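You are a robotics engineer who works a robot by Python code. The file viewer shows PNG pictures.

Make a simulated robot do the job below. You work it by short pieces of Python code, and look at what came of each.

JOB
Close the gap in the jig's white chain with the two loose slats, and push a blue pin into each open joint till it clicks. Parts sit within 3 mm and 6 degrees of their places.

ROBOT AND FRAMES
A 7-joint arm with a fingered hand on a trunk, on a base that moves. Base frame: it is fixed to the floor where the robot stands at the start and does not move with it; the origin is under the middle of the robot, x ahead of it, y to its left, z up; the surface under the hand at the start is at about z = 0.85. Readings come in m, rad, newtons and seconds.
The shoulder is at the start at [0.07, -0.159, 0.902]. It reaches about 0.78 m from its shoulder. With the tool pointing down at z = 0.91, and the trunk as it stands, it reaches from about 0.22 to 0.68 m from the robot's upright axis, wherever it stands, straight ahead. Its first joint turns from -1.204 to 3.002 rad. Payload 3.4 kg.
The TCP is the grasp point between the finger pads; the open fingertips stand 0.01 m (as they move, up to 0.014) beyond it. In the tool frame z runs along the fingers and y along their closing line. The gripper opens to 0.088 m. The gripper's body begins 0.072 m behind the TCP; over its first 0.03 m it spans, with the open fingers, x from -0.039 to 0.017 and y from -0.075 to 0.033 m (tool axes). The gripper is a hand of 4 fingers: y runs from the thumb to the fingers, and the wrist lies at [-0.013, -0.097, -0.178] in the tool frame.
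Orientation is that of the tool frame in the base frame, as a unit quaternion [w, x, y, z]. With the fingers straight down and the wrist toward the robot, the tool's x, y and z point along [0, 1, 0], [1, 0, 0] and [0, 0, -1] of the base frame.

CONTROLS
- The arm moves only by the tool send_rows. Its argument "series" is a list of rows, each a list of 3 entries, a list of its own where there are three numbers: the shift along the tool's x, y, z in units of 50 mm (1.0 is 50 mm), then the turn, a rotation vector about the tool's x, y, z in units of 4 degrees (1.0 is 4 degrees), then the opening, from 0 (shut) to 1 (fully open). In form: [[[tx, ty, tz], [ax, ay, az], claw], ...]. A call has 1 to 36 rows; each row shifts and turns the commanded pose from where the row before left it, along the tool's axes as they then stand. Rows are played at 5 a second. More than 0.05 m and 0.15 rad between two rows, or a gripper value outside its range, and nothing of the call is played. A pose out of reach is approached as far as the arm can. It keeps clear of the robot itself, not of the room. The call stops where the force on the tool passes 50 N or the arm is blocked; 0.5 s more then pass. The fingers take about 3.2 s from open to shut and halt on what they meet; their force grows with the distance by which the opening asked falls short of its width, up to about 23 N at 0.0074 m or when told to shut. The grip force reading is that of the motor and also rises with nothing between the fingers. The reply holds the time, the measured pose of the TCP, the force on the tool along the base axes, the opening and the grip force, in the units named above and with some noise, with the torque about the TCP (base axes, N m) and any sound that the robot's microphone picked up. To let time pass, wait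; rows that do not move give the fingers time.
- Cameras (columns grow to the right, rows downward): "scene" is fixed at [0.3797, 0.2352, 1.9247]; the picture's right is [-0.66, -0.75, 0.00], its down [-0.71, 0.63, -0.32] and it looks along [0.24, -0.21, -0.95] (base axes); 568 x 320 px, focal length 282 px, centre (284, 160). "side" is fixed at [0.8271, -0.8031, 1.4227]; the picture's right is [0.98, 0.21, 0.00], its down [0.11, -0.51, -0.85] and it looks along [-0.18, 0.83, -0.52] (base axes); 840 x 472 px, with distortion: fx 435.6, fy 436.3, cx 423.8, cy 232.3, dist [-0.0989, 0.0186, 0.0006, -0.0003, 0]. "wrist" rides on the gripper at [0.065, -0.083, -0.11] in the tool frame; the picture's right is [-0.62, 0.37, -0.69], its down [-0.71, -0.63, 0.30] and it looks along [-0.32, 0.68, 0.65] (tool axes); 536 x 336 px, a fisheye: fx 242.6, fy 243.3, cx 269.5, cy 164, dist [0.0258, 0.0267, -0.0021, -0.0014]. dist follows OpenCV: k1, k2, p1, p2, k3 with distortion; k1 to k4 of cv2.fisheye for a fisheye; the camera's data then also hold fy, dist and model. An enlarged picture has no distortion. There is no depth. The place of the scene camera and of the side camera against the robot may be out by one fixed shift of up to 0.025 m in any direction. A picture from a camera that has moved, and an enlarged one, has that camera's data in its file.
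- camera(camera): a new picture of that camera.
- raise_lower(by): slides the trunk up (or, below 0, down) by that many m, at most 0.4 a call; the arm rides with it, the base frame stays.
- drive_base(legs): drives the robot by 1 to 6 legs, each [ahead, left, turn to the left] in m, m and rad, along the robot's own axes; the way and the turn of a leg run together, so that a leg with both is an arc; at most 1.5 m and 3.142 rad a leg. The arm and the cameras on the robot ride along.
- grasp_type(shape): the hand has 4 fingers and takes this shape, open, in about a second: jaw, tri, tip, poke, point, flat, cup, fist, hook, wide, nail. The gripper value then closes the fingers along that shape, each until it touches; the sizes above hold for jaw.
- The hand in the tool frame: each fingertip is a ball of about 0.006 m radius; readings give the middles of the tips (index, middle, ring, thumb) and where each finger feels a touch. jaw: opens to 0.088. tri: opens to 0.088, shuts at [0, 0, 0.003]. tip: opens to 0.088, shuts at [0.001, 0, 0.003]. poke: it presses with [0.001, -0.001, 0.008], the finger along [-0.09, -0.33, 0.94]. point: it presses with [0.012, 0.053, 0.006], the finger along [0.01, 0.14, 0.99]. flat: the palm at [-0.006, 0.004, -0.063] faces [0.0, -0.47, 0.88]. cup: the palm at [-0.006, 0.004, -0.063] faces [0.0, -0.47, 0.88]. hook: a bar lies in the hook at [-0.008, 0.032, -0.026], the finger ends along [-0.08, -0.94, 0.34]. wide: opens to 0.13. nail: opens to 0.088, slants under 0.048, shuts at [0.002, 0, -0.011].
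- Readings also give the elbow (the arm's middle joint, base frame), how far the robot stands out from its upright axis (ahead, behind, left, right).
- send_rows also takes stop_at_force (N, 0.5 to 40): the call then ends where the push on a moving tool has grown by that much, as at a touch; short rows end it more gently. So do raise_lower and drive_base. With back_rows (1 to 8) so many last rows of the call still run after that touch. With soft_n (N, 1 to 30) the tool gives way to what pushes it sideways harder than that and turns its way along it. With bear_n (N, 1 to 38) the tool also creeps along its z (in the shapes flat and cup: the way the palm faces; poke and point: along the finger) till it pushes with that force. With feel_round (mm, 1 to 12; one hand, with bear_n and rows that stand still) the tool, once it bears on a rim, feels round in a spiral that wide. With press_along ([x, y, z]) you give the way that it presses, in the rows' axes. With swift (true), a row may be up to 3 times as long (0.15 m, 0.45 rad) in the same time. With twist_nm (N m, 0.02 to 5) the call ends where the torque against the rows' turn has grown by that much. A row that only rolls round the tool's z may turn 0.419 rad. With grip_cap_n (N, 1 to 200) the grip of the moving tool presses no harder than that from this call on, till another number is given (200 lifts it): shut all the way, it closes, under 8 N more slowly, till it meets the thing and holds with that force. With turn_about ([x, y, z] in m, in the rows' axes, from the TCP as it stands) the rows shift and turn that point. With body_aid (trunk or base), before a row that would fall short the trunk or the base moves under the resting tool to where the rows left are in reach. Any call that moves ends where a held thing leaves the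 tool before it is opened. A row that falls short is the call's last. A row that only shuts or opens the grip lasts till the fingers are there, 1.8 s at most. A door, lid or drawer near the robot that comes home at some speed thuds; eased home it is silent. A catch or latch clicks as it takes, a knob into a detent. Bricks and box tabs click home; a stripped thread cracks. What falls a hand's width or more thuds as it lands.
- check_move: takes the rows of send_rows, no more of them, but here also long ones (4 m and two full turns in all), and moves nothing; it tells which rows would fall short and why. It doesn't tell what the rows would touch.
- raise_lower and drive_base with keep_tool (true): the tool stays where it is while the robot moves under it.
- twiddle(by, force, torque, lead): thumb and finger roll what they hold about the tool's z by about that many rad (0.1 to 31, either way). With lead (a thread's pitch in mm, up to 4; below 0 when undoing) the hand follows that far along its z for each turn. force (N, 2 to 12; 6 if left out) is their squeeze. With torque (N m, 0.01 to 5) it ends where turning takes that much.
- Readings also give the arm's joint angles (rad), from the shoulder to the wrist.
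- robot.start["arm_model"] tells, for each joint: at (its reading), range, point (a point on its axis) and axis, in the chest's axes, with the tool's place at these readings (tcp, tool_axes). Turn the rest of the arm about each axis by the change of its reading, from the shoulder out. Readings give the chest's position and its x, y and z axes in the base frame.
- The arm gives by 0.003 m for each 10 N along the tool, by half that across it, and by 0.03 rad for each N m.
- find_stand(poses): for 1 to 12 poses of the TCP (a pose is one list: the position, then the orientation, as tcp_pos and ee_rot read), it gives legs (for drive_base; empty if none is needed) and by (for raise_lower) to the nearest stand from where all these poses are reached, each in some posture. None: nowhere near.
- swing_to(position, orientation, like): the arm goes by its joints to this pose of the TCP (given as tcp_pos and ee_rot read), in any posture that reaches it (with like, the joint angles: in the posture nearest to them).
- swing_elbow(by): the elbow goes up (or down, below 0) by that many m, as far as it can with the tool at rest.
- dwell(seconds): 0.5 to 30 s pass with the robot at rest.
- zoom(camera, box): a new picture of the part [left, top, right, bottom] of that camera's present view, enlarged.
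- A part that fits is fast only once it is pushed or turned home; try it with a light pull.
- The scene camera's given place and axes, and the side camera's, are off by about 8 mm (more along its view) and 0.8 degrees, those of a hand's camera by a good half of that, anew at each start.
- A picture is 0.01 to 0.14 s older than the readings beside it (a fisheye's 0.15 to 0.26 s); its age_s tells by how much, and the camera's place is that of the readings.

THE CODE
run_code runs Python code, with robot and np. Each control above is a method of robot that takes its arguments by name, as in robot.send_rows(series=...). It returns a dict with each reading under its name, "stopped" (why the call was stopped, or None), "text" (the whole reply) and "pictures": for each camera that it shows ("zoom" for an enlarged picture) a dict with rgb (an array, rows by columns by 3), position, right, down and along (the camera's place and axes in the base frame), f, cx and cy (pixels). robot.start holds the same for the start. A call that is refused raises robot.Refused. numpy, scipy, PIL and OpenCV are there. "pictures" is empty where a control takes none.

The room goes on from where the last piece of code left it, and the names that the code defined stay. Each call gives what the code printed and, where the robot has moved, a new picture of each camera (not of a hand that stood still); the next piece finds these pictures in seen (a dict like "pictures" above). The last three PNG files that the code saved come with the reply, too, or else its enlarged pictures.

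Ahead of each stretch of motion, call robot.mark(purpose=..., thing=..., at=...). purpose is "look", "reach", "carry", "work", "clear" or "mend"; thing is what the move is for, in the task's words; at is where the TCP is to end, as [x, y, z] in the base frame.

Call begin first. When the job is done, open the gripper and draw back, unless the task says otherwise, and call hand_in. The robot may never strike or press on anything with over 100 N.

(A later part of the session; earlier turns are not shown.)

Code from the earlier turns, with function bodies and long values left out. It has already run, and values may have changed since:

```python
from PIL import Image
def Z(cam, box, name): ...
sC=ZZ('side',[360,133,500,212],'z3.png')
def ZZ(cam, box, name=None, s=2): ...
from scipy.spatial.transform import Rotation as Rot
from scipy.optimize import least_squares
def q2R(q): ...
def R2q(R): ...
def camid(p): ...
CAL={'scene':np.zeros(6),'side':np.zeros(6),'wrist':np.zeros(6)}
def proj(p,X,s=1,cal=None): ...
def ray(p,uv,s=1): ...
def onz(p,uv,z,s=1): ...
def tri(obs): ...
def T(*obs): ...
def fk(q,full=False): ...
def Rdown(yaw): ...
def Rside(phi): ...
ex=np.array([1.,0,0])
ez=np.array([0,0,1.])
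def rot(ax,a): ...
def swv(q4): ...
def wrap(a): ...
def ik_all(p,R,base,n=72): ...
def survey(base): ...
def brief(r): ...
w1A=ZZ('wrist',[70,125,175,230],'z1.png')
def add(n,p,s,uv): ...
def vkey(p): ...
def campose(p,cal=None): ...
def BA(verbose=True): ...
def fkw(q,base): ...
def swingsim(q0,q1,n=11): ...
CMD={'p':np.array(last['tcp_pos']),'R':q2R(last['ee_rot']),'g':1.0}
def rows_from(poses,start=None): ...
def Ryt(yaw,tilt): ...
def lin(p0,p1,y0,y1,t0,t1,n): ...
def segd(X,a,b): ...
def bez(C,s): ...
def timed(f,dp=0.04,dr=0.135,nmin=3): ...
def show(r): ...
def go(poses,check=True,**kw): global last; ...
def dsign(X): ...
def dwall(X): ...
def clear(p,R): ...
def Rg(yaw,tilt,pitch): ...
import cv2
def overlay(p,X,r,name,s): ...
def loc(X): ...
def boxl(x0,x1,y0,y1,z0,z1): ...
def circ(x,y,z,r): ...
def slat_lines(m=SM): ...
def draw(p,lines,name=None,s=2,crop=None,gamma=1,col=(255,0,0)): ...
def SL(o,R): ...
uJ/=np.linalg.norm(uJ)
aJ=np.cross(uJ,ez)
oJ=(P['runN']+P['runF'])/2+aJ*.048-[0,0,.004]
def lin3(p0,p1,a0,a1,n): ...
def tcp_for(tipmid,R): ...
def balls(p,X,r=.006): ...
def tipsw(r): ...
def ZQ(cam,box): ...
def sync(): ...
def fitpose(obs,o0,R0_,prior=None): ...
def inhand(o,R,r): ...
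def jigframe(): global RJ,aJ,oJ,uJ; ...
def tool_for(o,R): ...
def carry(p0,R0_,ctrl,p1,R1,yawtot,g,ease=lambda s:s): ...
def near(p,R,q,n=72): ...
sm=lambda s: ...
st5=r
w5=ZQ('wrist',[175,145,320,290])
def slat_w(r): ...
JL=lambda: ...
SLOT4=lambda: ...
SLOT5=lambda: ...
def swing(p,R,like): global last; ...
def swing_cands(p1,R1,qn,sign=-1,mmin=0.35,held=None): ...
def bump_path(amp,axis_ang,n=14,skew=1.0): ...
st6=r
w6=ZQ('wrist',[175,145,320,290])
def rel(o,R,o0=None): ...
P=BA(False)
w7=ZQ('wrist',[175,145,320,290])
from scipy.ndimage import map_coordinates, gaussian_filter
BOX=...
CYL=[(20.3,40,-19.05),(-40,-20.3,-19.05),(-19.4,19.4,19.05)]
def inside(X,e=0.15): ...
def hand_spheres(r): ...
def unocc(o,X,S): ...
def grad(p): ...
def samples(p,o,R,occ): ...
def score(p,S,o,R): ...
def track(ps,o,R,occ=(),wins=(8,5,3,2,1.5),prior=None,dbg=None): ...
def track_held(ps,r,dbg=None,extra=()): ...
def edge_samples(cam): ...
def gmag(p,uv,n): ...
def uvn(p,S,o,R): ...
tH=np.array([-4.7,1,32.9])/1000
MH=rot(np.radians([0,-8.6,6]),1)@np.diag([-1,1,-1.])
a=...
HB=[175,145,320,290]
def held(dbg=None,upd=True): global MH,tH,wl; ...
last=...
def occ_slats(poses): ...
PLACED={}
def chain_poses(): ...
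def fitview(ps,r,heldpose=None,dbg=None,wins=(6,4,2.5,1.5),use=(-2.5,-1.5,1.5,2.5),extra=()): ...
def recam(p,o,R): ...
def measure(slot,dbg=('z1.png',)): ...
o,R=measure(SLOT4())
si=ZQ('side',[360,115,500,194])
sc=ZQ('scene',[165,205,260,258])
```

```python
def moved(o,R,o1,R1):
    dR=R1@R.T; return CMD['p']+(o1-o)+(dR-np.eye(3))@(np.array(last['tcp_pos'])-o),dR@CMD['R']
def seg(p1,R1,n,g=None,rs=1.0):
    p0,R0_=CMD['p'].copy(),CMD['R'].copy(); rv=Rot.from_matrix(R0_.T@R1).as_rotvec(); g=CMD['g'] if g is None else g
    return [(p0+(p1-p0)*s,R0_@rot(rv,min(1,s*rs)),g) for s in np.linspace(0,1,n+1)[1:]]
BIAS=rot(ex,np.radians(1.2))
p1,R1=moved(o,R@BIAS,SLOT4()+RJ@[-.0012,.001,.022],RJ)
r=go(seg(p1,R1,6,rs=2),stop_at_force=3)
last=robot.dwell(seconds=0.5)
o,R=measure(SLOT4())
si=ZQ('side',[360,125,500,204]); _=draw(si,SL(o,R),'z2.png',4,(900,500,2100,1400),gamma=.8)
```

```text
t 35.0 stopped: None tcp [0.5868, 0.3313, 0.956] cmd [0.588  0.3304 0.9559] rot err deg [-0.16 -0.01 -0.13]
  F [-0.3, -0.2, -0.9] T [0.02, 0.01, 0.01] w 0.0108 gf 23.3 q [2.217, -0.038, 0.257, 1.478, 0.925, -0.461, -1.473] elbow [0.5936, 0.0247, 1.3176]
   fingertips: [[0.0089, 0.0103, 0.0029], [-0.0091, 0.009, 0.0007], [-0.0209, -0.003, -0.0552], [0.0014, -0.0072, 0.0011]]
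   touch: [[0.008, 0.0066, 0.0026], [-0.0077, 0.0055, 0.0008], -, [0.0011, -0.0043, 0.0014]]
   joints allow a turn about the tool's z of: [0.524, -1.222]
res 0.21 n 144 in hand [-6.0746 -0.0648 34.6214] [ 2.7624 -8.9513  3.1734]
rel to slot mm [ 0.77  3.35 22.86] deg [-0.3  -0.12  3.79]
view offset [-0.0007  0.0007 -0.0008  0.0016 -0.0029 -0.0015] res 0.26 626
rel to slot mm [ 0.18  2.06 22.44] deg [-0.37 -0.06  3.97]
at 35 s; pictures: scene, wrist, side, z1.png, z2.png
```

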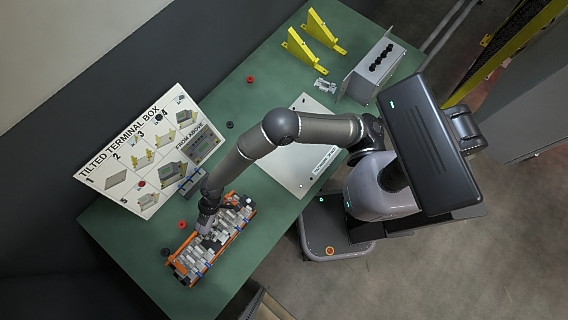

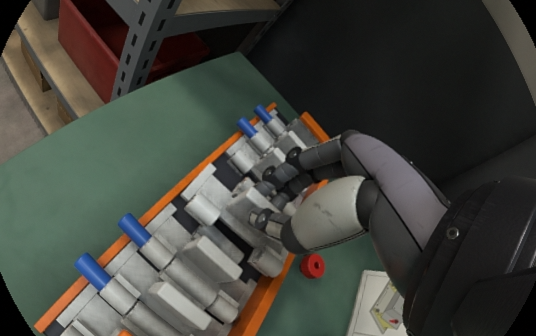

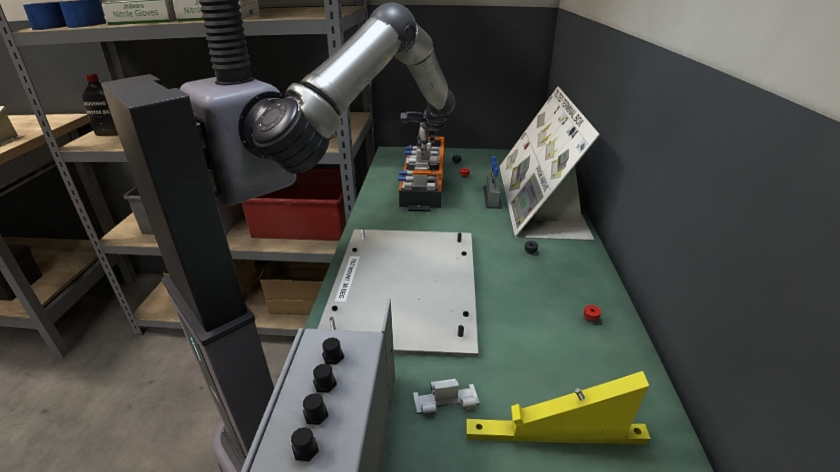

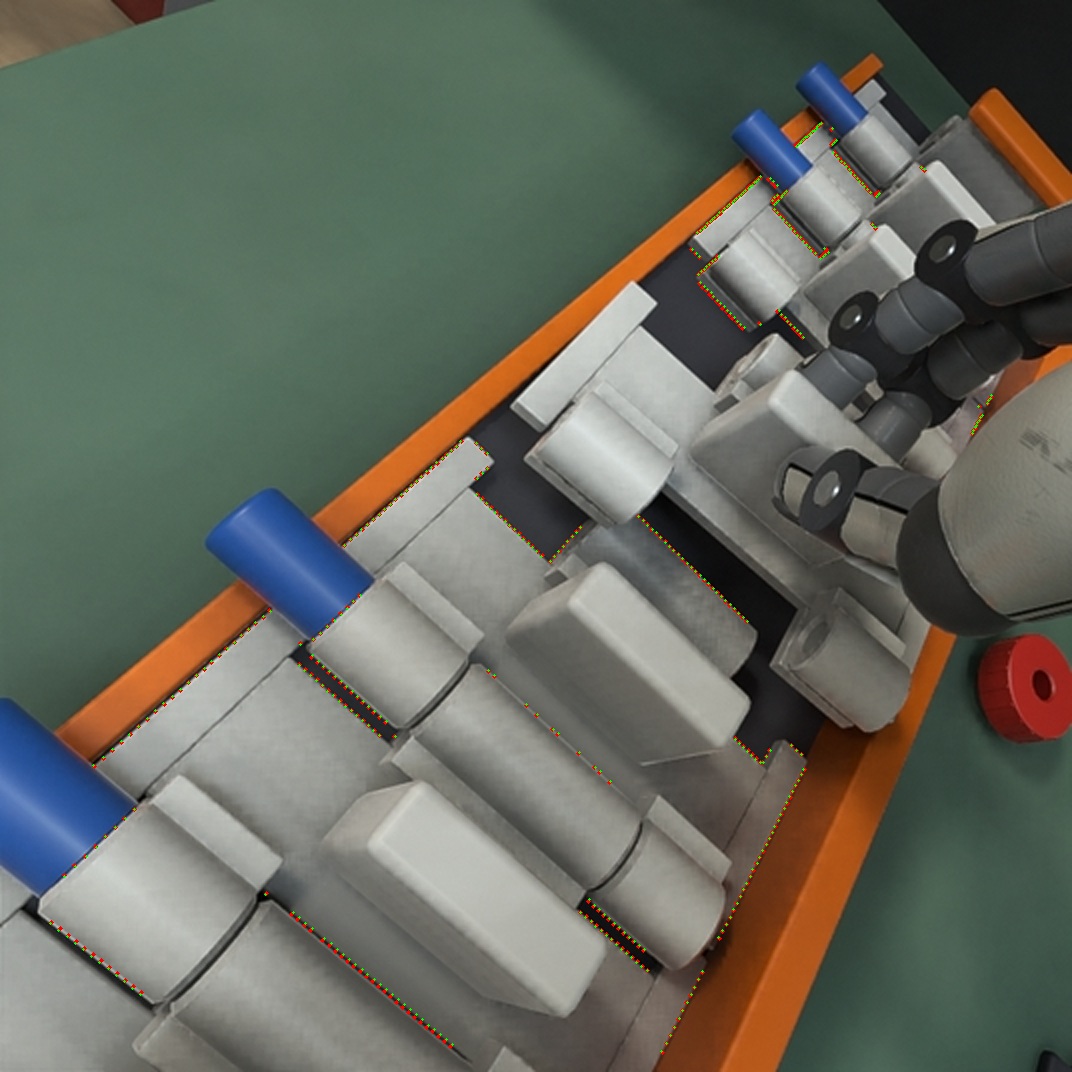

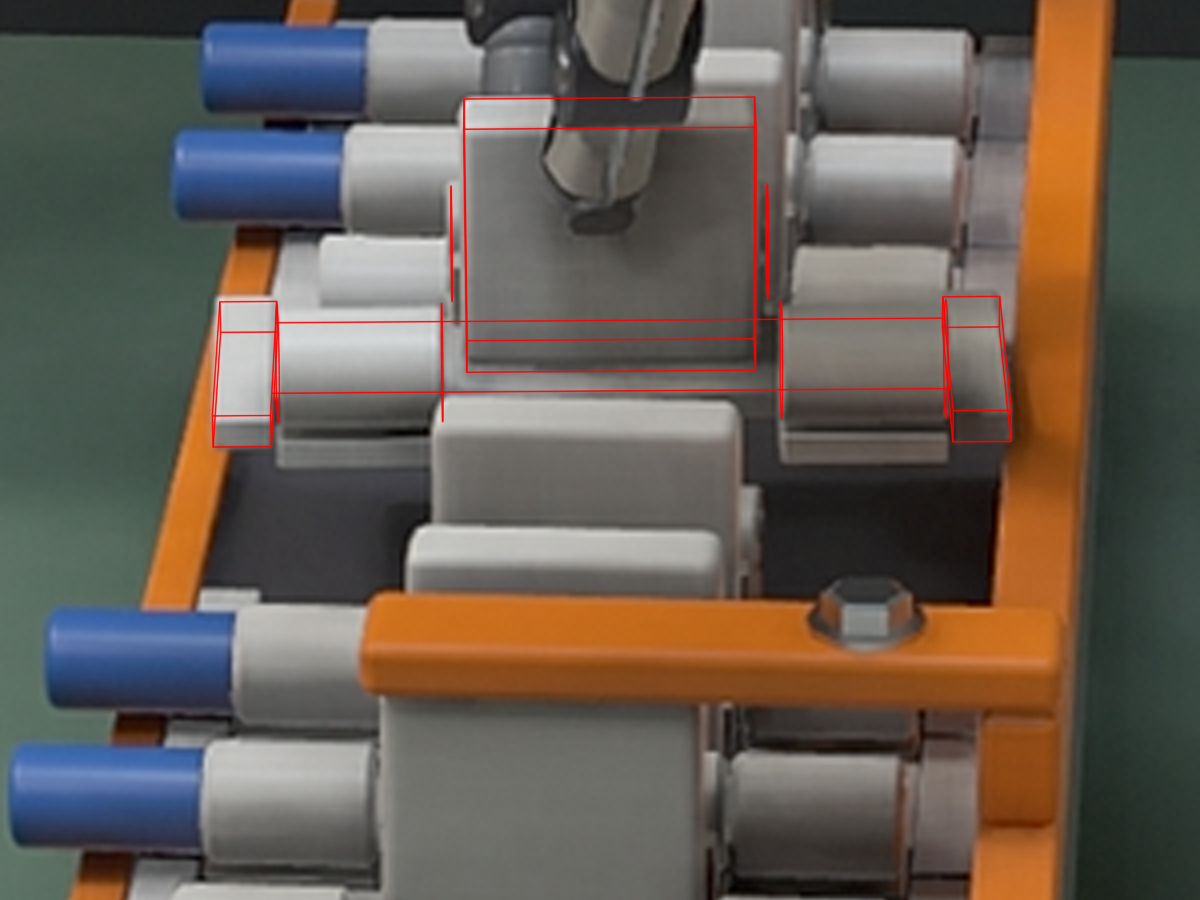

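```python
p1,R1=moved(o,R,SLOT4()+RJ@[-.0001,.001,.008],RJ@rot(ez,np.radians(.7)))
path=seg(p1,R1,5,rs=5); 
path=[(np.r_[p1[:2],z],R_,g) for (p,R_,g),z in zip(path,CMD['p'][2]+(p1[2]-CMD['p'][2])*np.array([.1,.25,.5,.75,1]))]
r=go(path,stop_at_force=3)
o,R=measure(SLOT4())
si=ZQ('side',[360,125,500,204]); _=draw(si,SL(o,R),'z2.png',4,(900,500,2100,1400),gamma=.8)
```

```text
t 36.9 stopped: stopped in row 5: the force on the tool changed by as much as was asked; the commanded pose now lies on the row's line, as far along as the tool got tcp [0.5868, 0.3305, 0.9518] cmd [0.5879 0.3291 0.9414] rot err deg [-0.2   0.09  0.11]
  F [-0.9, -0.1, 1.3] T [-0.01, -0.06, 0.03] w 0.011 gf 22.8 q [2.217, -0.016, 0.279, 1.511, 0.949, -0.396, -1.478] elbow [0.5999, 0.0186, 1.3186]
   fingertips: [[0.0083, 0.0101, 0.0024], [-0.0067, 0.0093, 0.0009], [-0.0209, -0.003, -0.0552], [0.0014, -0.0072, 0.0011]]
   touch: [[0.0075, 0.0066, 0.002], [-0.0074, 0.0062, 0.0008], -, [0.0008, -0.0043, 0.0008]]
   joints allow a turn about the tool's z of: [0.524, -1.222]
   stopped in row 5: the force on the tool changed by as much as was asked; the commanded pose now lies on the row's line, as far along as the tool got
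res 0.14 n 92 in hand [-7.5619 -2.3173 33.2952] [ 6.4635 -9.3398  3.7779]
rel to slot mm [ 2.57  0.53 19.53] deg [-3.67 -0.48  0.43]
view offset [-0.0002 -0.0005 -0.0015  0.0011 -0.0024 -0.0007] res 0.22 589
rel to slot mm [ 1.46 -0.41 20.49] deg [-3.73 -0.42  0.56]
at 37 s; pictures: scene, wrist, side, z1.png, z2.png
```

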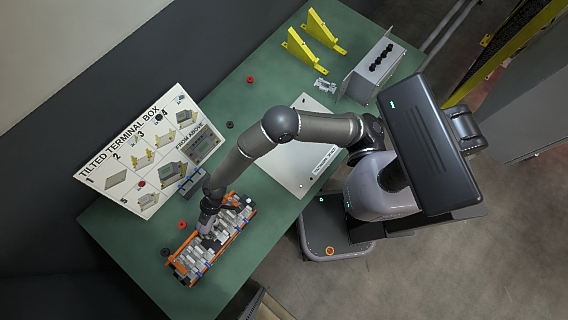

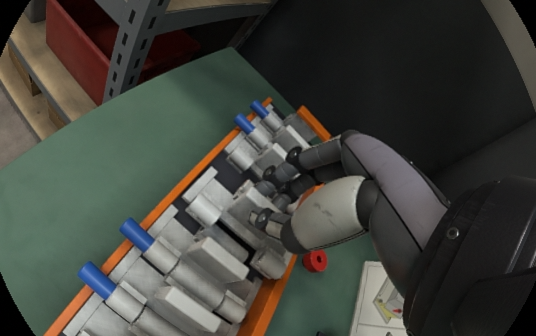

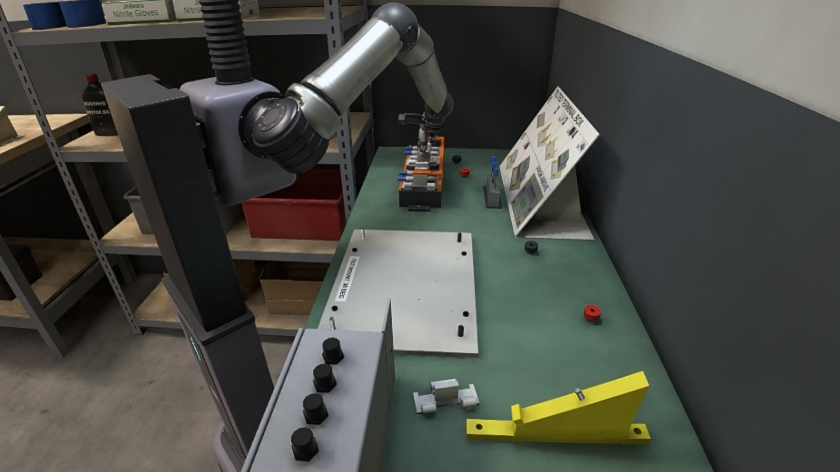

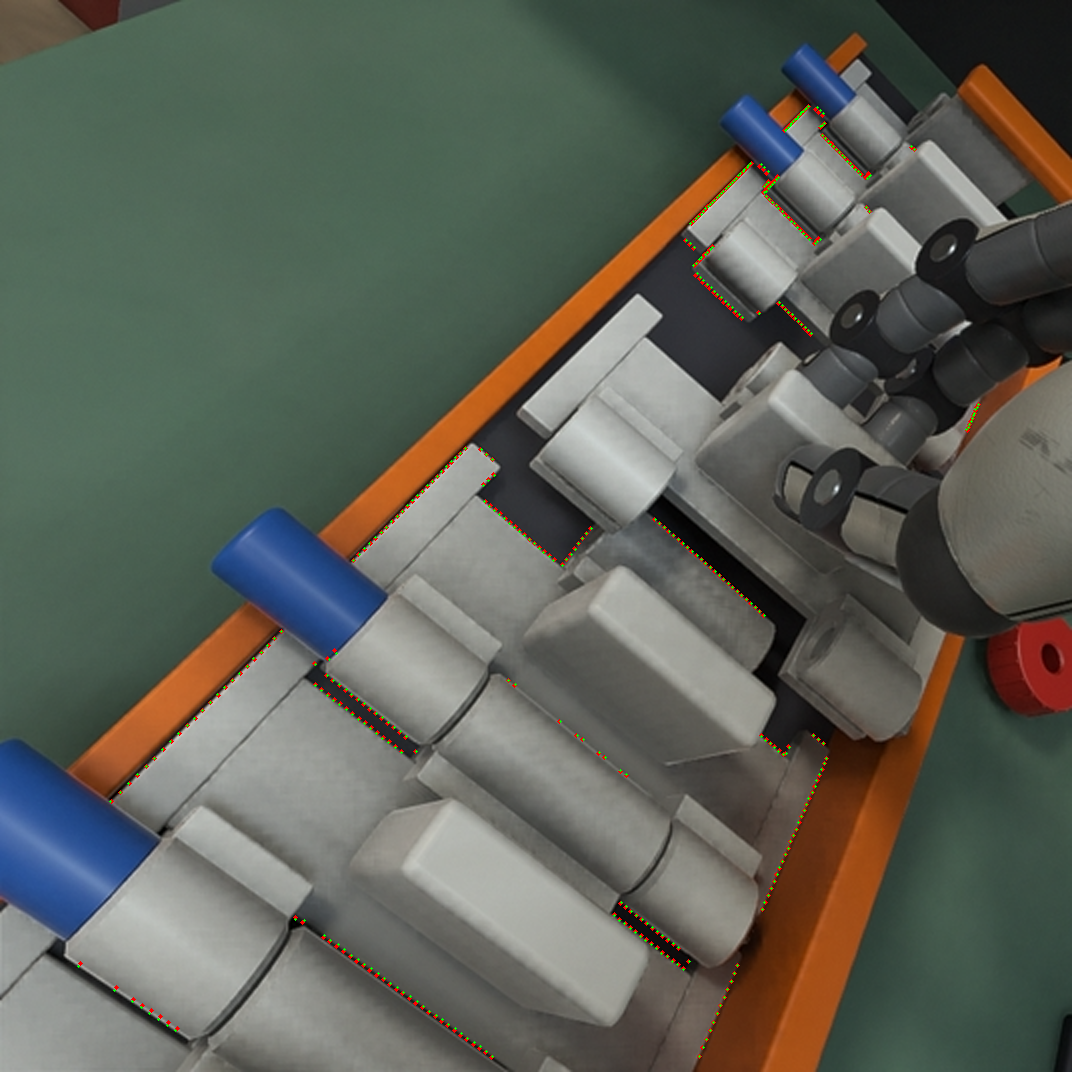

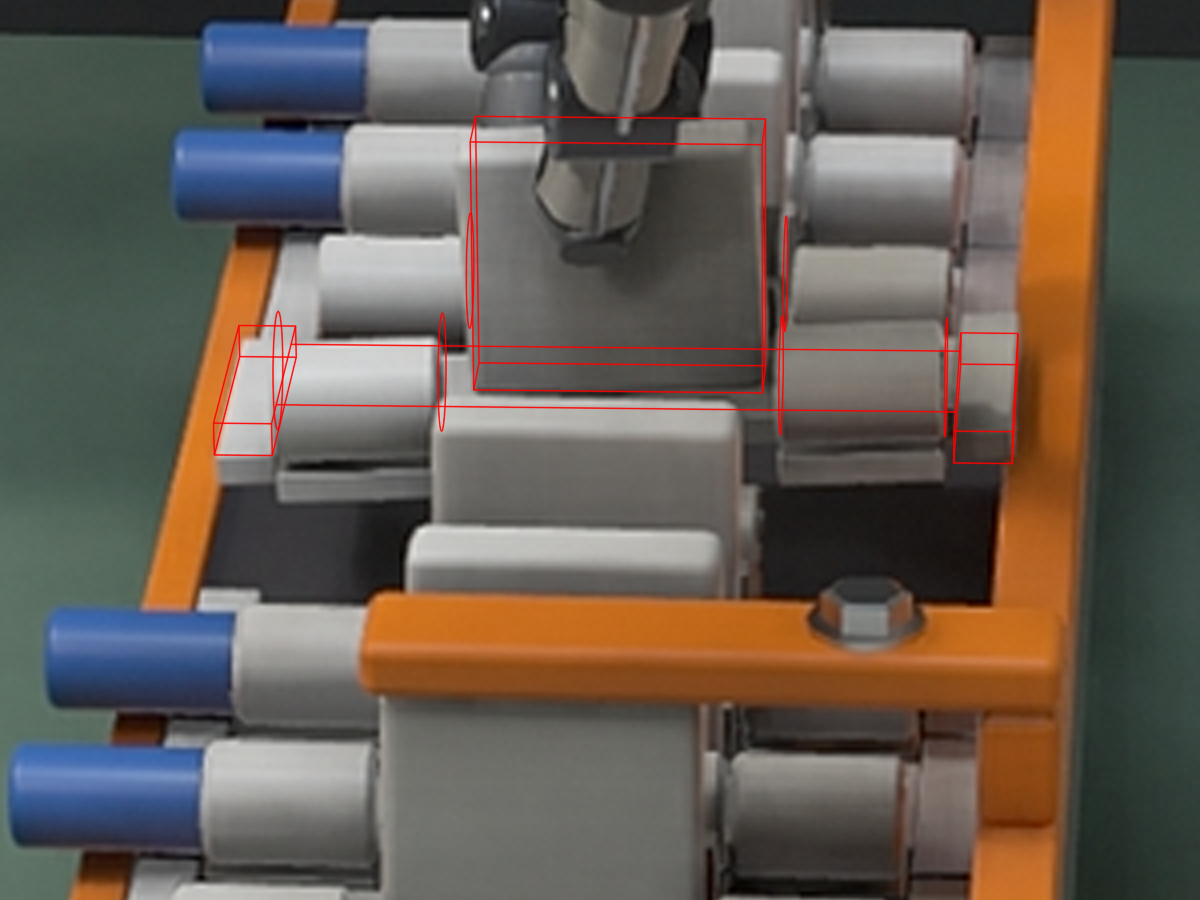

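```python
def track_held(ps,r,dbg=None,extra=()):
    H=hand_spheres(r); occ=[lambda c,X:unocc(c,X,H)]+list(extra); o,R=slat_w(r); S=samples(ps[0],o,R,occ); g=np.array(r['tcp_pos']); c=[]
    for yw in np.arange(-8,8.1,1):
        for tl in np.arange(-5,5.1,1.25):
            for ro in np.arange(-4,4.1,1):
                dR=R@rot(np.radians([ro,tl,yw]),1)@R.T; c.append((score(ps[0],S,g+dR@(o-g),dR@R),g+dR@(o-g),dR@R))
    c.sort(key=lambda x:-x[0]); out=[]
    for sc_,o_,R_ in c[:8]:
        a=track(ps[:1],o_,R_,occ,wins=(8,5,3,2)); out.append((score(ps[0],S,a[0],a[1]),a))
    a=max(out,key=lambda x:x[0])[1]; return track(ps,a[0],a[1],occ,wins=(3,2,1.5),dbg=dbg)
last=robot.dwell(seconds=0.5); show(last)
tH=np.array([-6.5,-.5,34])/1000; MH=rot(np.radians([3,-10,3.5]),1)@np.diag([-1,1,-1.])
held(['z1.png'])
o,R=measure(SLOT4(),None)
si=ZQ('side',[360,125,500,204]); _=draw(si,SL(o,R),'z2.png',4,(900,500,2100,1400),gamma=.8)
sc=ZQ('scene',[165,205,260,258]); _=draw(sc,SL(o,R),'z3.png',4,(800,200,1700,1100))
```

```text
t 37.4 stopped: None tcp [0.5868, 0.3306, 0.952] cmd [0.5868 0.3305 0.9518] rot err deg [0. 0. 0.]
  F [0.5, -1.3, 1.0] T [-0.02, -0.04, 0.0] w 0.0111 gf 22.8 q [2.217, -0.017, 0.279, 1.511, 0.949, -0.396, -1.478] elbow [0.5953, 0.0233, 1.3187]
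   mean force: [0.37, -0.39, 0.29]
   fingertips: [[0.0083, 0.0101, 0.0024], [-0.005, 0.0088, 0.0008], [-0.0209, -0.003, -0.0552], [0.0007, -0.0087, 0.001]]
   touch: [[0.0072, 0.0058, 0.0023], [-0.0049, 0.0062, 0.003], -, [0.0009, -0.0043, 0.0014]]
res 0.21 n 153 in hand [-7.6571 -1.3457 34.5528] [  3.7196 -12.2899   3.1307]
res 0.21 n 153 in hand [-7.6583 -1.3426 34.5593] [  3.7238 -12.2937   3.1344]
rel to slot mm [ 2.42  1.66 18.52] deg [-0.8  -3.35  0.78]
view offset [-0.0003 -0.0004 -0.0017  0.0005 -0.0025 -0.0011] res 0.23 596
rel to slot mm [ 1.3   0.36 19.48] deg [-0.89 -3.3   0.9 ]
at 37 s; pictures: scene, wrist, side, z1.png, z2.png, z3.png
```

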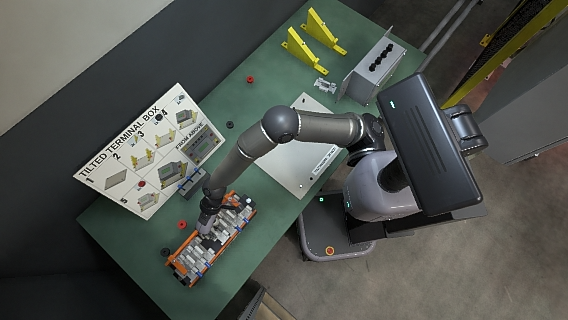

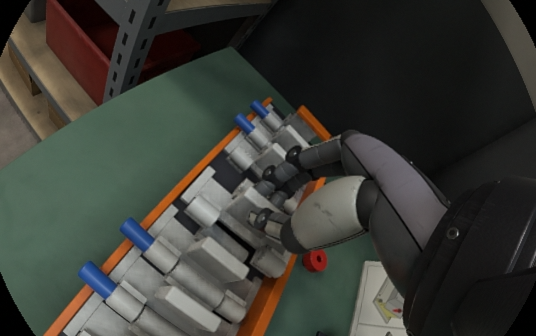

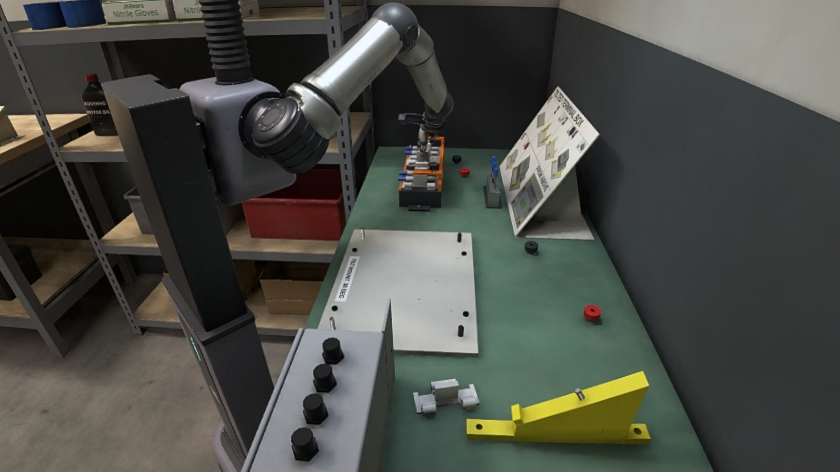

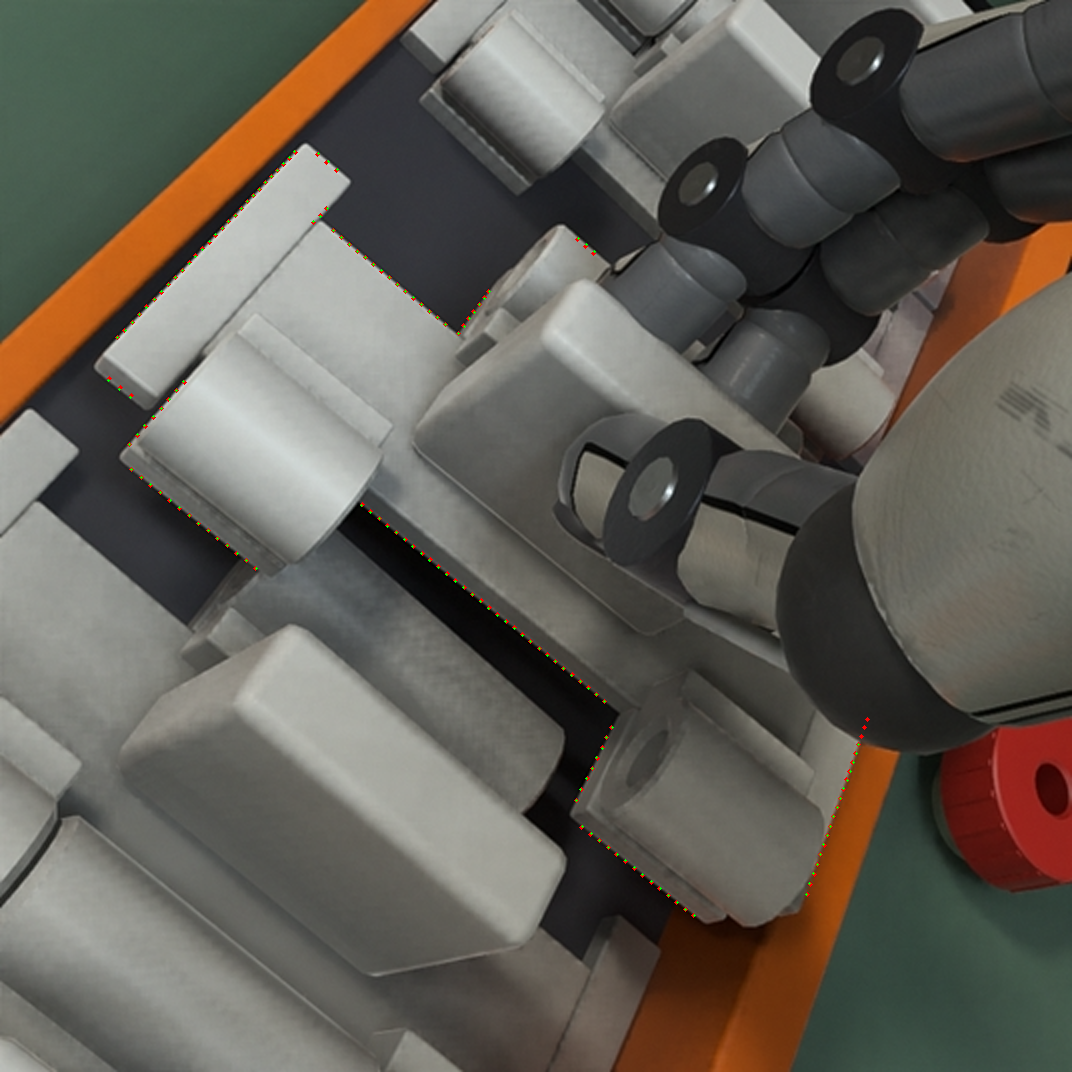

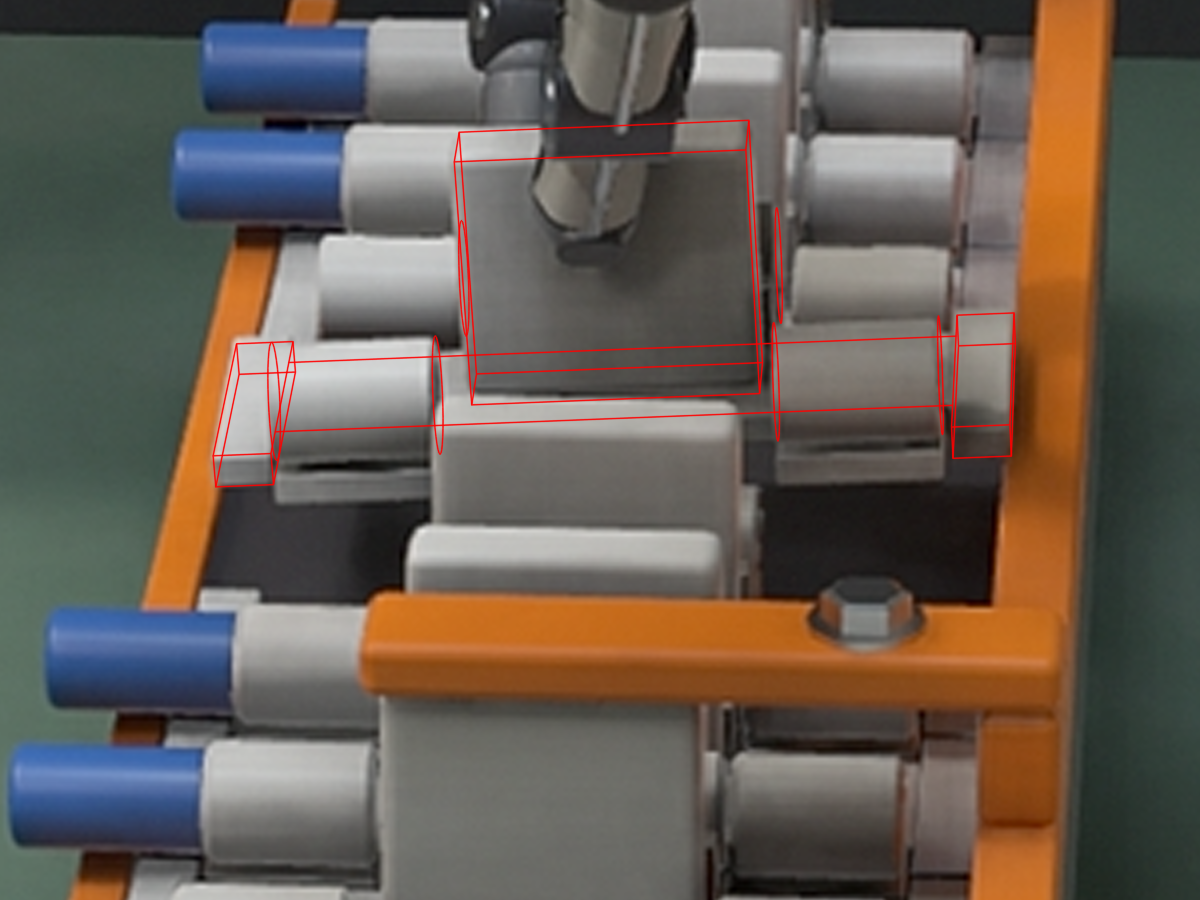

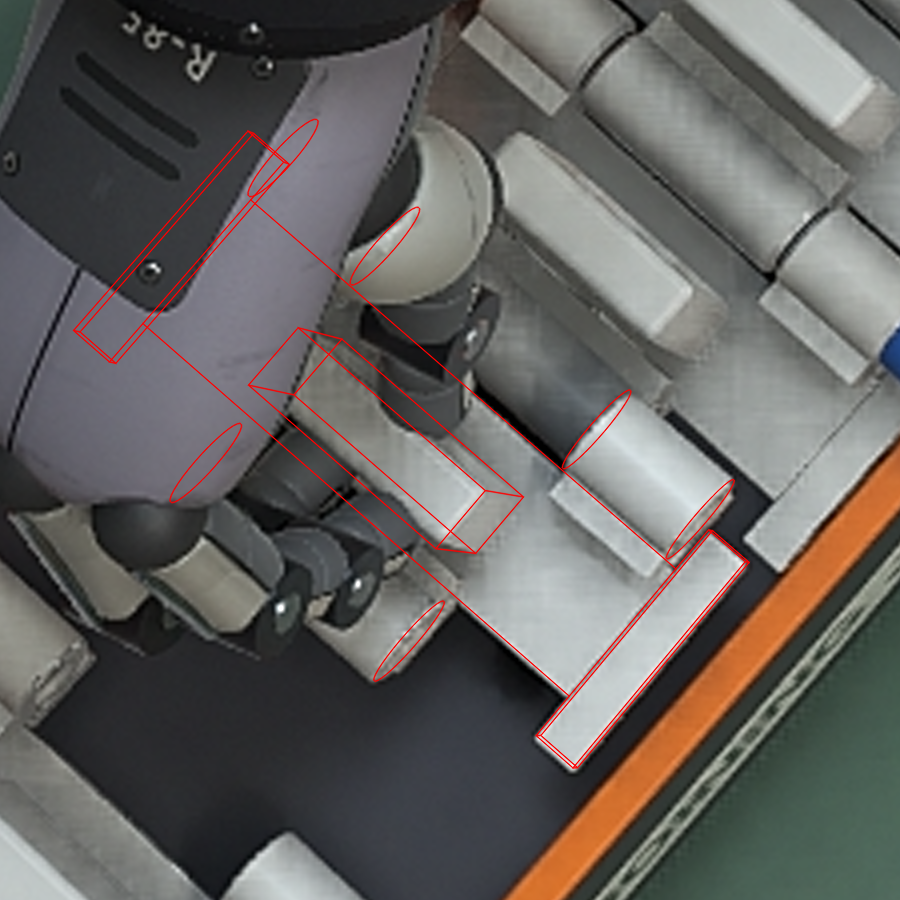

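```python
p1,R1=moved(o,R,SLOT4()+RJ@[-.0002,.001,.0185],RJ@rot(np.radians([-.7,-.5,.3]),1))
r=go(seg(p1,R1,2)+[(p1,R1,0)],stop_at_force=3)
o,R=measure(SLOT4(),None)
_=draw(wl,SL(o,R),'z1.png',1.5)
```

```text
t 38.5 stopped: None tcp [0.5876, 0.3306, 0.9518] cmd [0.5869 0.3311 0.9508] rot err deg [ 0.08 -0.01 -0.35]
  F [-0.1, -0.9, 2.5] T [0.0, -0.04, -0.01] w 0.0112 gf 23.0 q [2.197, -0.002, 0.276, 1.491, 0.955, -0.431, -1.456] elbow [0.6055, 0.0194, 1.3117]
   fingertips: [[0.0072, 0.01, 0.0026], [-0.0102, 0.0086, 0.0005], [-0.0209, -0.003, -0.0552], [0.0012, -0.0069, 0.0016]]
   touch: [[0.0081, 0.0069, 0.003], [-0.0098, 0.0049, 0.0004], -, [0.0017, -0.0043, 0.0009]]
   joints allow a turn about the tool's z of: [0.524, -1.222]
res 0.19 n 147 in hand [-7.7246 -0.9434 32.9328] [  4.2618 -15.1714   6.4521]
rel to slot mm [ 1.88  2.01 19.86] deg [-1.35 -3.37 -3.49]
view offset [ 0.      0.0017 -0.0003  0.0005 -0.0017 -0.0015] res 0.23 603
rel to slot mm [ 2.77  0.74 19.18] deg [-1.4  -3.37 -3.37]
at 39 s; pictures: scene, wrist, side, z1.png
```

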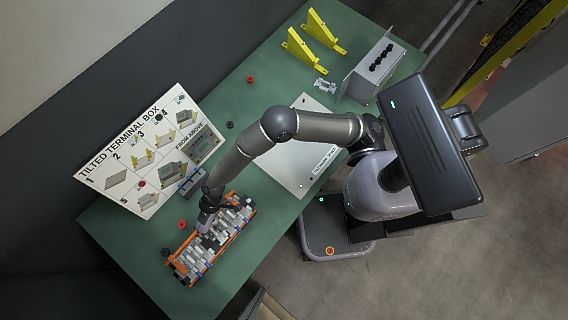

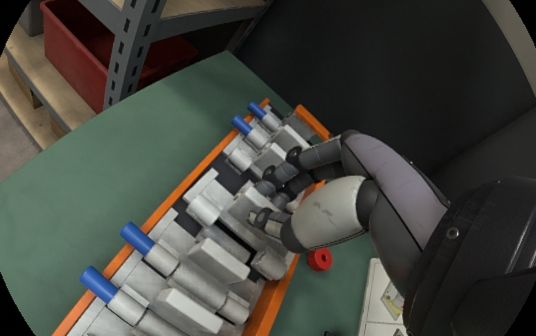

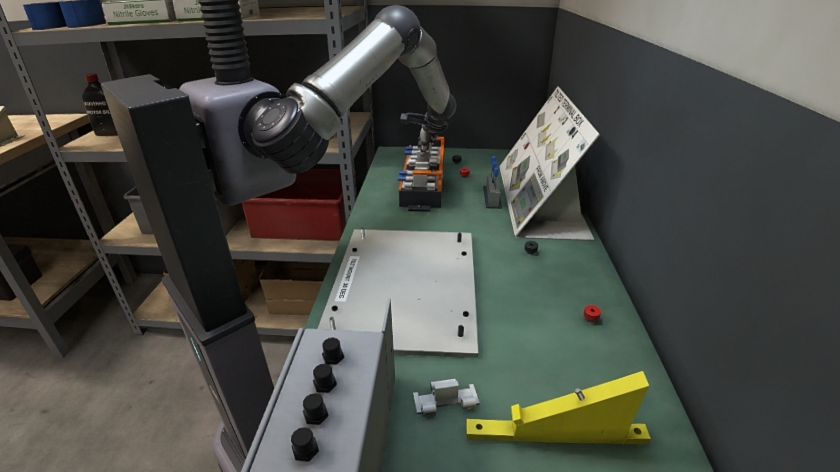

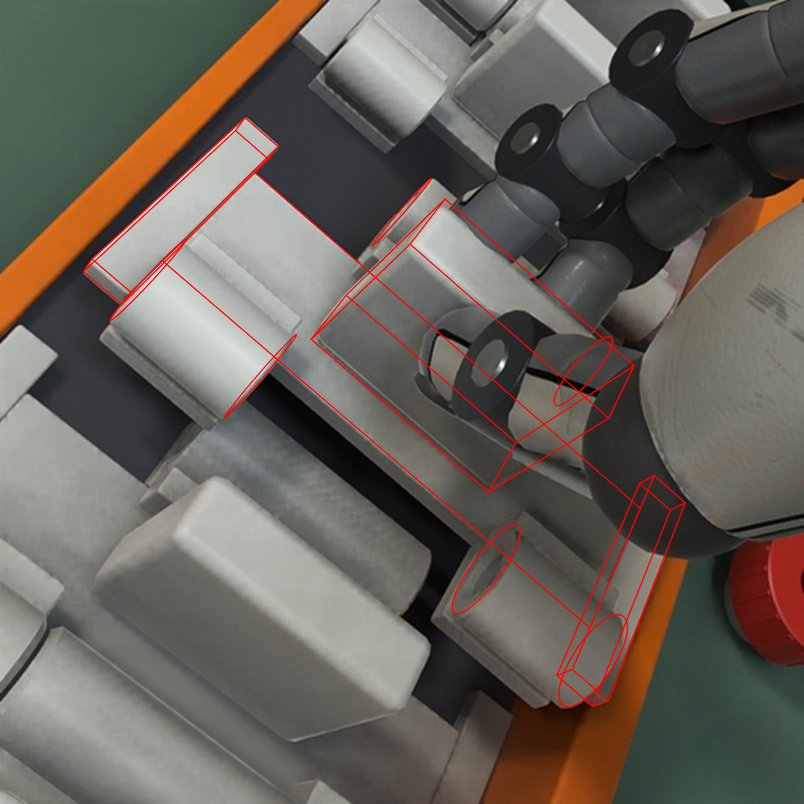

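```python
print('rail top',(tri([(w1A,2,(834,738)),(w5,2,(386,539))])-oJ)@RJ*1000)
robot.mark(purpose='mend',thing='slat caught on the rail',at=tool_for(SLOT4(),RJ)[0].tolist())
p1,R1=moved(o,R,SLOT4()+RJ@[-.0015,.0015,.0205],RJ@rot(np.radians([-.7,-.8,-.5]),1))
s2=seg(p1,R1,2)
r=go([(CMD['p']+[0,0,.002],CMD['R'],0),(s2[0][0]+[0,0,.002]-aJ*.001,s2[0][1],0),(p1+[0,0,.001],R1,0),(p1,R1,0),(p1,R1,0)],grip_cap_n=10)
o,R=measure(SLOT4(),None)
_=draw(wl,SL(o,R),'z1.png',1.5)
```

```text
rail top [  60.765  -157.7904  -17.9396]
t 40.1 stopped: None tcp [0.5863, 0.3296, 0.9524] cmd [0.5842 0.3309 0.9522] rot err deg [ 0.1  -0.37 -0.19]
  F [0.4, 0.6, -0.8] T [0.0, 0.03, -0.01] w 0.0111 gf 10.0 q [2.173, 0.017, 0.281, 1.457, 0.93, -0.499, -1.466] elbow [0.6089, 0.02, 1.3078]
   fingertips: [[0.0064, 0.0086, 0.0035], [-0.0077, 0.0093, 0.0027], [-0.0209, -0.003, -0.0552], [-0.0001, -0.0086, 0.0013]]
   touch: [[0.0067, 0.005, 0.0031], [-0.0082, 0.0049, 0.0025], -, [-0.0003, -0.0054, 0.0019]]
   joints allow a turn about the tool's z of: [0.524, -1.047]
res 0.22 n 155 in hand [-7.5228 -0.4127 35.7347] [  2.4116 -13.0376   0.6785]
rel to slot mm [-1.86  2.25 17.84] deg [1.76 0.9  5.11]
view offset [-0.0003 -0.0002 -0.0002  0.0011 -0.0008 -0.0019] res 0.23 552
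rel to slot mm [-2.4   2.18 17.87] deg [1.77 0.87 5.24]
at 40 s; pictures: scene, wrist, side, z1.png
```

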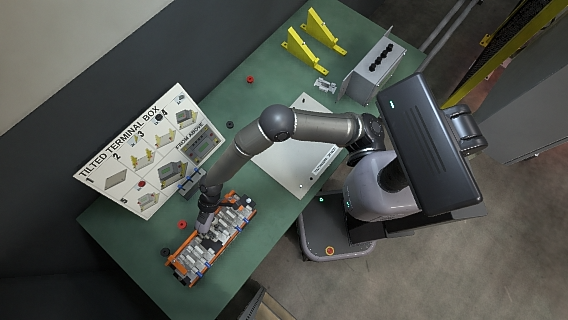

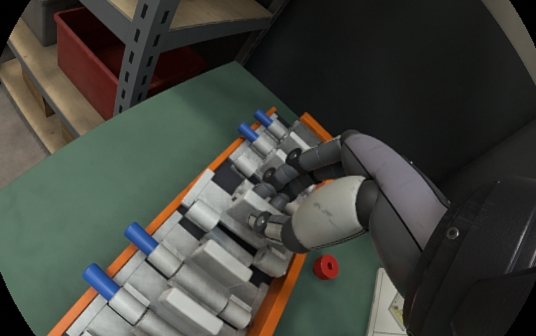

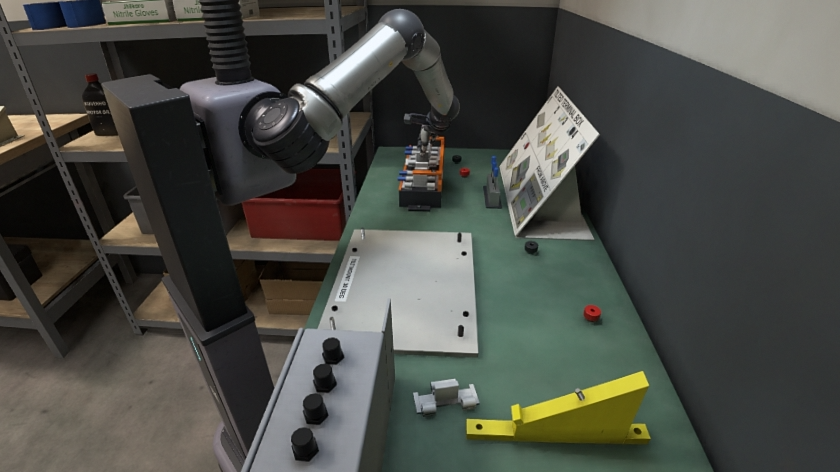

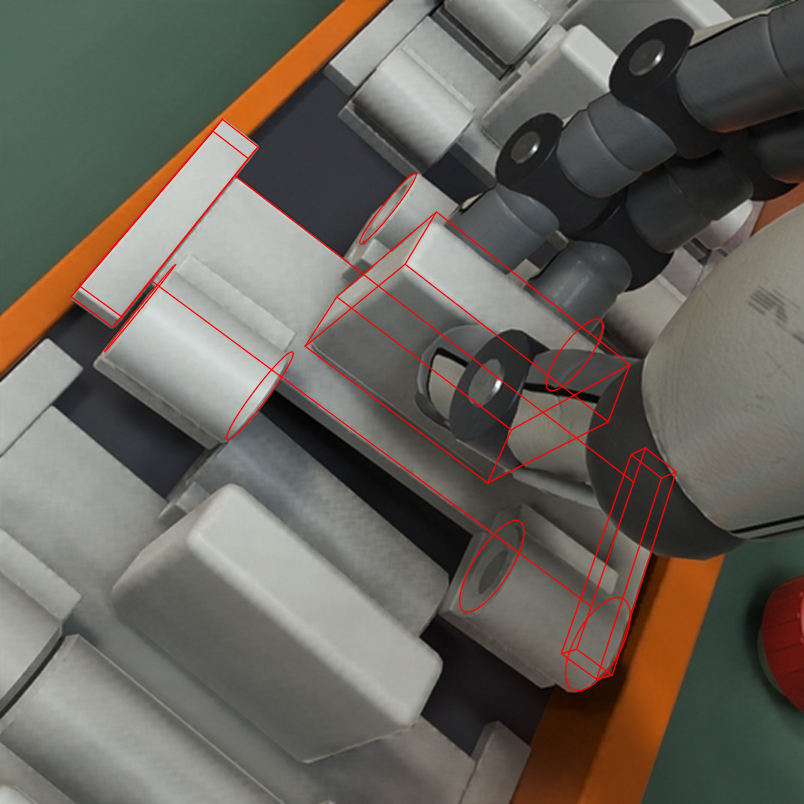

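```python
robot.mark(purpose='carry',thing='far loose slat',at=tool_for(SLOT4(),RJ)[0].tolist())
p1,R1=moved(o,R,SLOT4()+RJ@[-.0002,.0009,.017],RJ@rot(np.radians([-.3,0,.2]),1))
r=go(seg(p1,R1,2)+[(p1-[0,0,z],R1,0) for z in(.003,.0065,.010)],stop_at_force=3)
o,R=measure(SLOT4(),None)
_=draw(wl,SL(o,R),'z1.png',1.5)
```

```text
t 41.6 stopped: None tcp [0.5865, 0.3305, 0.9414] cmd [0.5857 0.3311 0.9414] rot err deg [ 0.17 -0.12 -0.39]
  F [0.5, -0.1, -0.1] T [0.0, 0.03, -0.03] w 0.01 gf 10.0 q [2.173, -0.01, 0.276, 1.482, 0.958, -0.419, -1.415] elbow [0.6043, 0.026, 1.3058]
   fingertips: [[0.0064, 0.0086, 0.0035], [-0.0077, 0.0093, 0.0027], [-0.0209, -0.003, -0.0552], [-0.0001, -0.0086, 0.0013]]
   touch: [[0.0078, 0.0054, 0.0035], [-0.0069, 0.0043, 0.002], -, [-0.0003, -0.0052, 0.0022]]
   joints allow a turn about the tool's z of: [0.524, -1.222]
res 0.20 n 139 in hand [-8.7852  1.1966 36.2442] [ -0.4911 -13.1667   0.9525]
rel to slot mm [0.13 3.63 6.05] deg [ 2.68  0.16 -0.76]
view offset [ 0.0007 -0.0008 -0.0027  0.0004 -0.002  -0.0017] res 0.25 579
rel to slot mm [-0.51  2.33  8.53] deg [ 2.61  0.17 -0.63]
at 42 s; pictures: scene, wrist, side, z1.png
```

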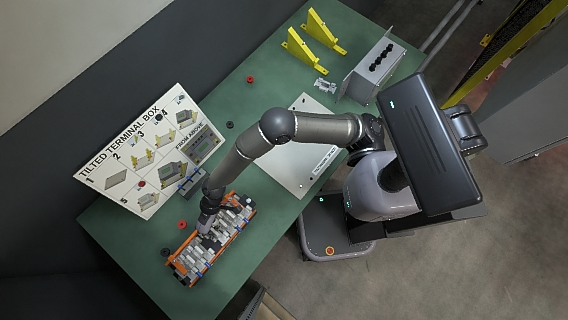

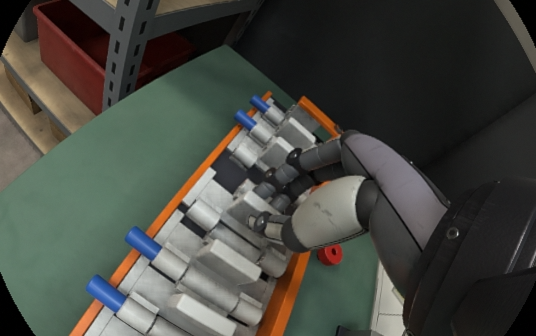

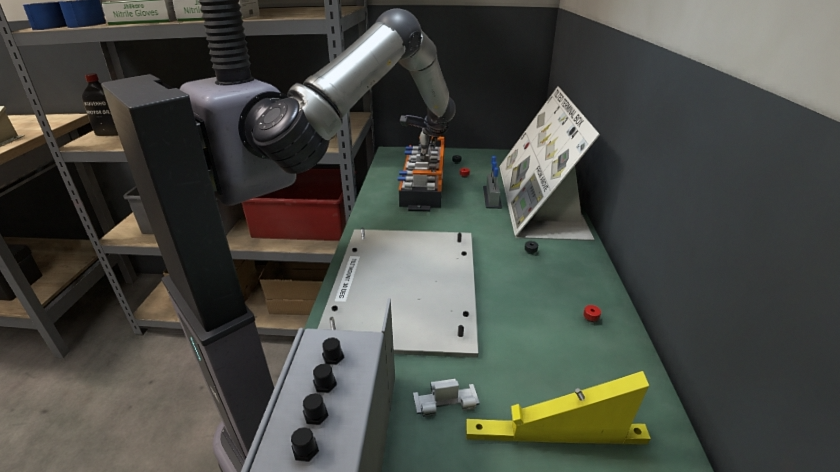

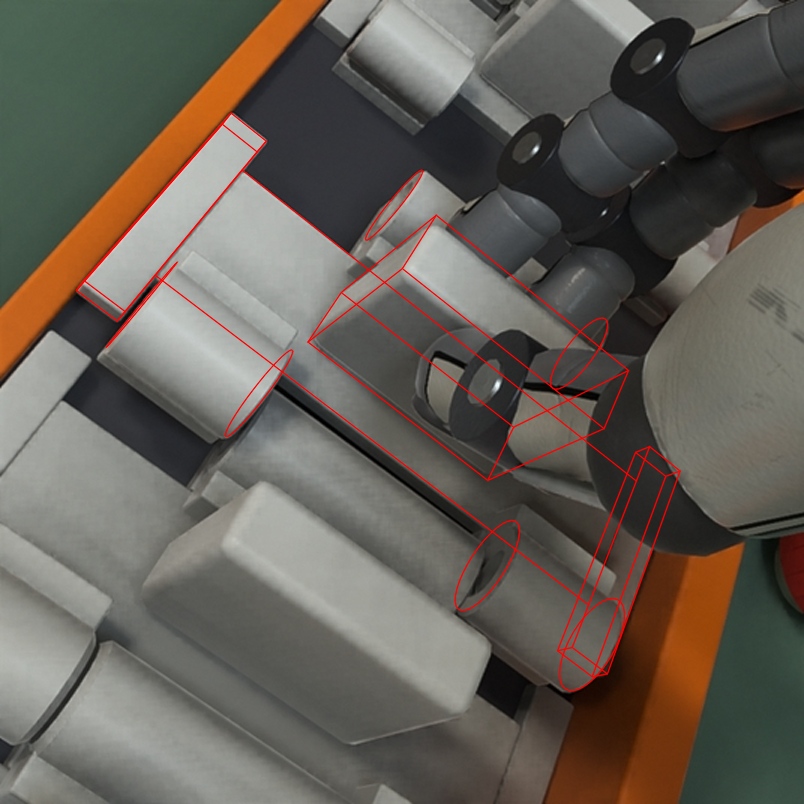

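```python
p1,R1=moved(o,R,SLOT4()+RJ@[0,.0005,.007],RJ@rot(np.radians([.8,0,0]),1))
r=go(seg(p1,R1,1)+[(p1-[0,0,z],R1,0) for z in(.002,.004,.0055,.007,.007)],stop_at_force=3)
o,R=measure(SLOT4(),None)
_=draw(wl,[],'z1.png',2)
si=ZQ('side',[360,125,500,204]); _=draw(si,SL(SLOT4(),RJ),'z2.png',4,(900,700,2100,1400),gamma=.8)
sc=ZQ('scene',[165,205,260,258]); _=draw(sc,SL(SLOT4(),RJ),'z3.png',4,(900,200,1800,1100))
```

```text
t 43.1 stopped: None tcp [0.5866, 0.3288, 0.9334] cmd [0.5862 0.3304 0.9329] rot err deg [ 0.19 -0.18 -0.46]
  F [0.2, -0.7, 1.6] T [-0.01, -0.02, 0.01] w 0.01 gf 9.8 q [2.157, -0.047, 0.244, 1.45, 0.939, -0.449, -1.372] elbow [0.5969, 0.0298, 1.3038]
   fingertips: [[0.0066, 0.0097, 0.003], [-0.0077, 0.0093, 0.0027], [-0.0209, -0.003, -0.0552], [-0.0001, -0.0086, 0.0013]]
   touch: [[0.0074, 0.0062, 0.0026], [-0.0086, 0.0052, 0.0026], -, [0.0004, -0.0052, 0.0019]]
   joints allow a turn about the tool's z of: [0.524, -1.222]
res 0.19 n 104 in hand [-7.2805  0.5624 33.9194] [  1.3733 -13.5201   2.0354]
rel to slot mm [-0.84  0.1   0.59] deg [-1.09 -0.43 -1.07]
view offset [-0.0001  0.0008  0.0007  0.0001 -0.0014 -0.0031] res 0.23 511
rel to slot mm [-0.37 -0.02 -0.38] deg [-1.16 -0.5  -0.9 ]
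at 43 s; pictures: scene, wrist, side, z1.png, z2.png, z3.png
```

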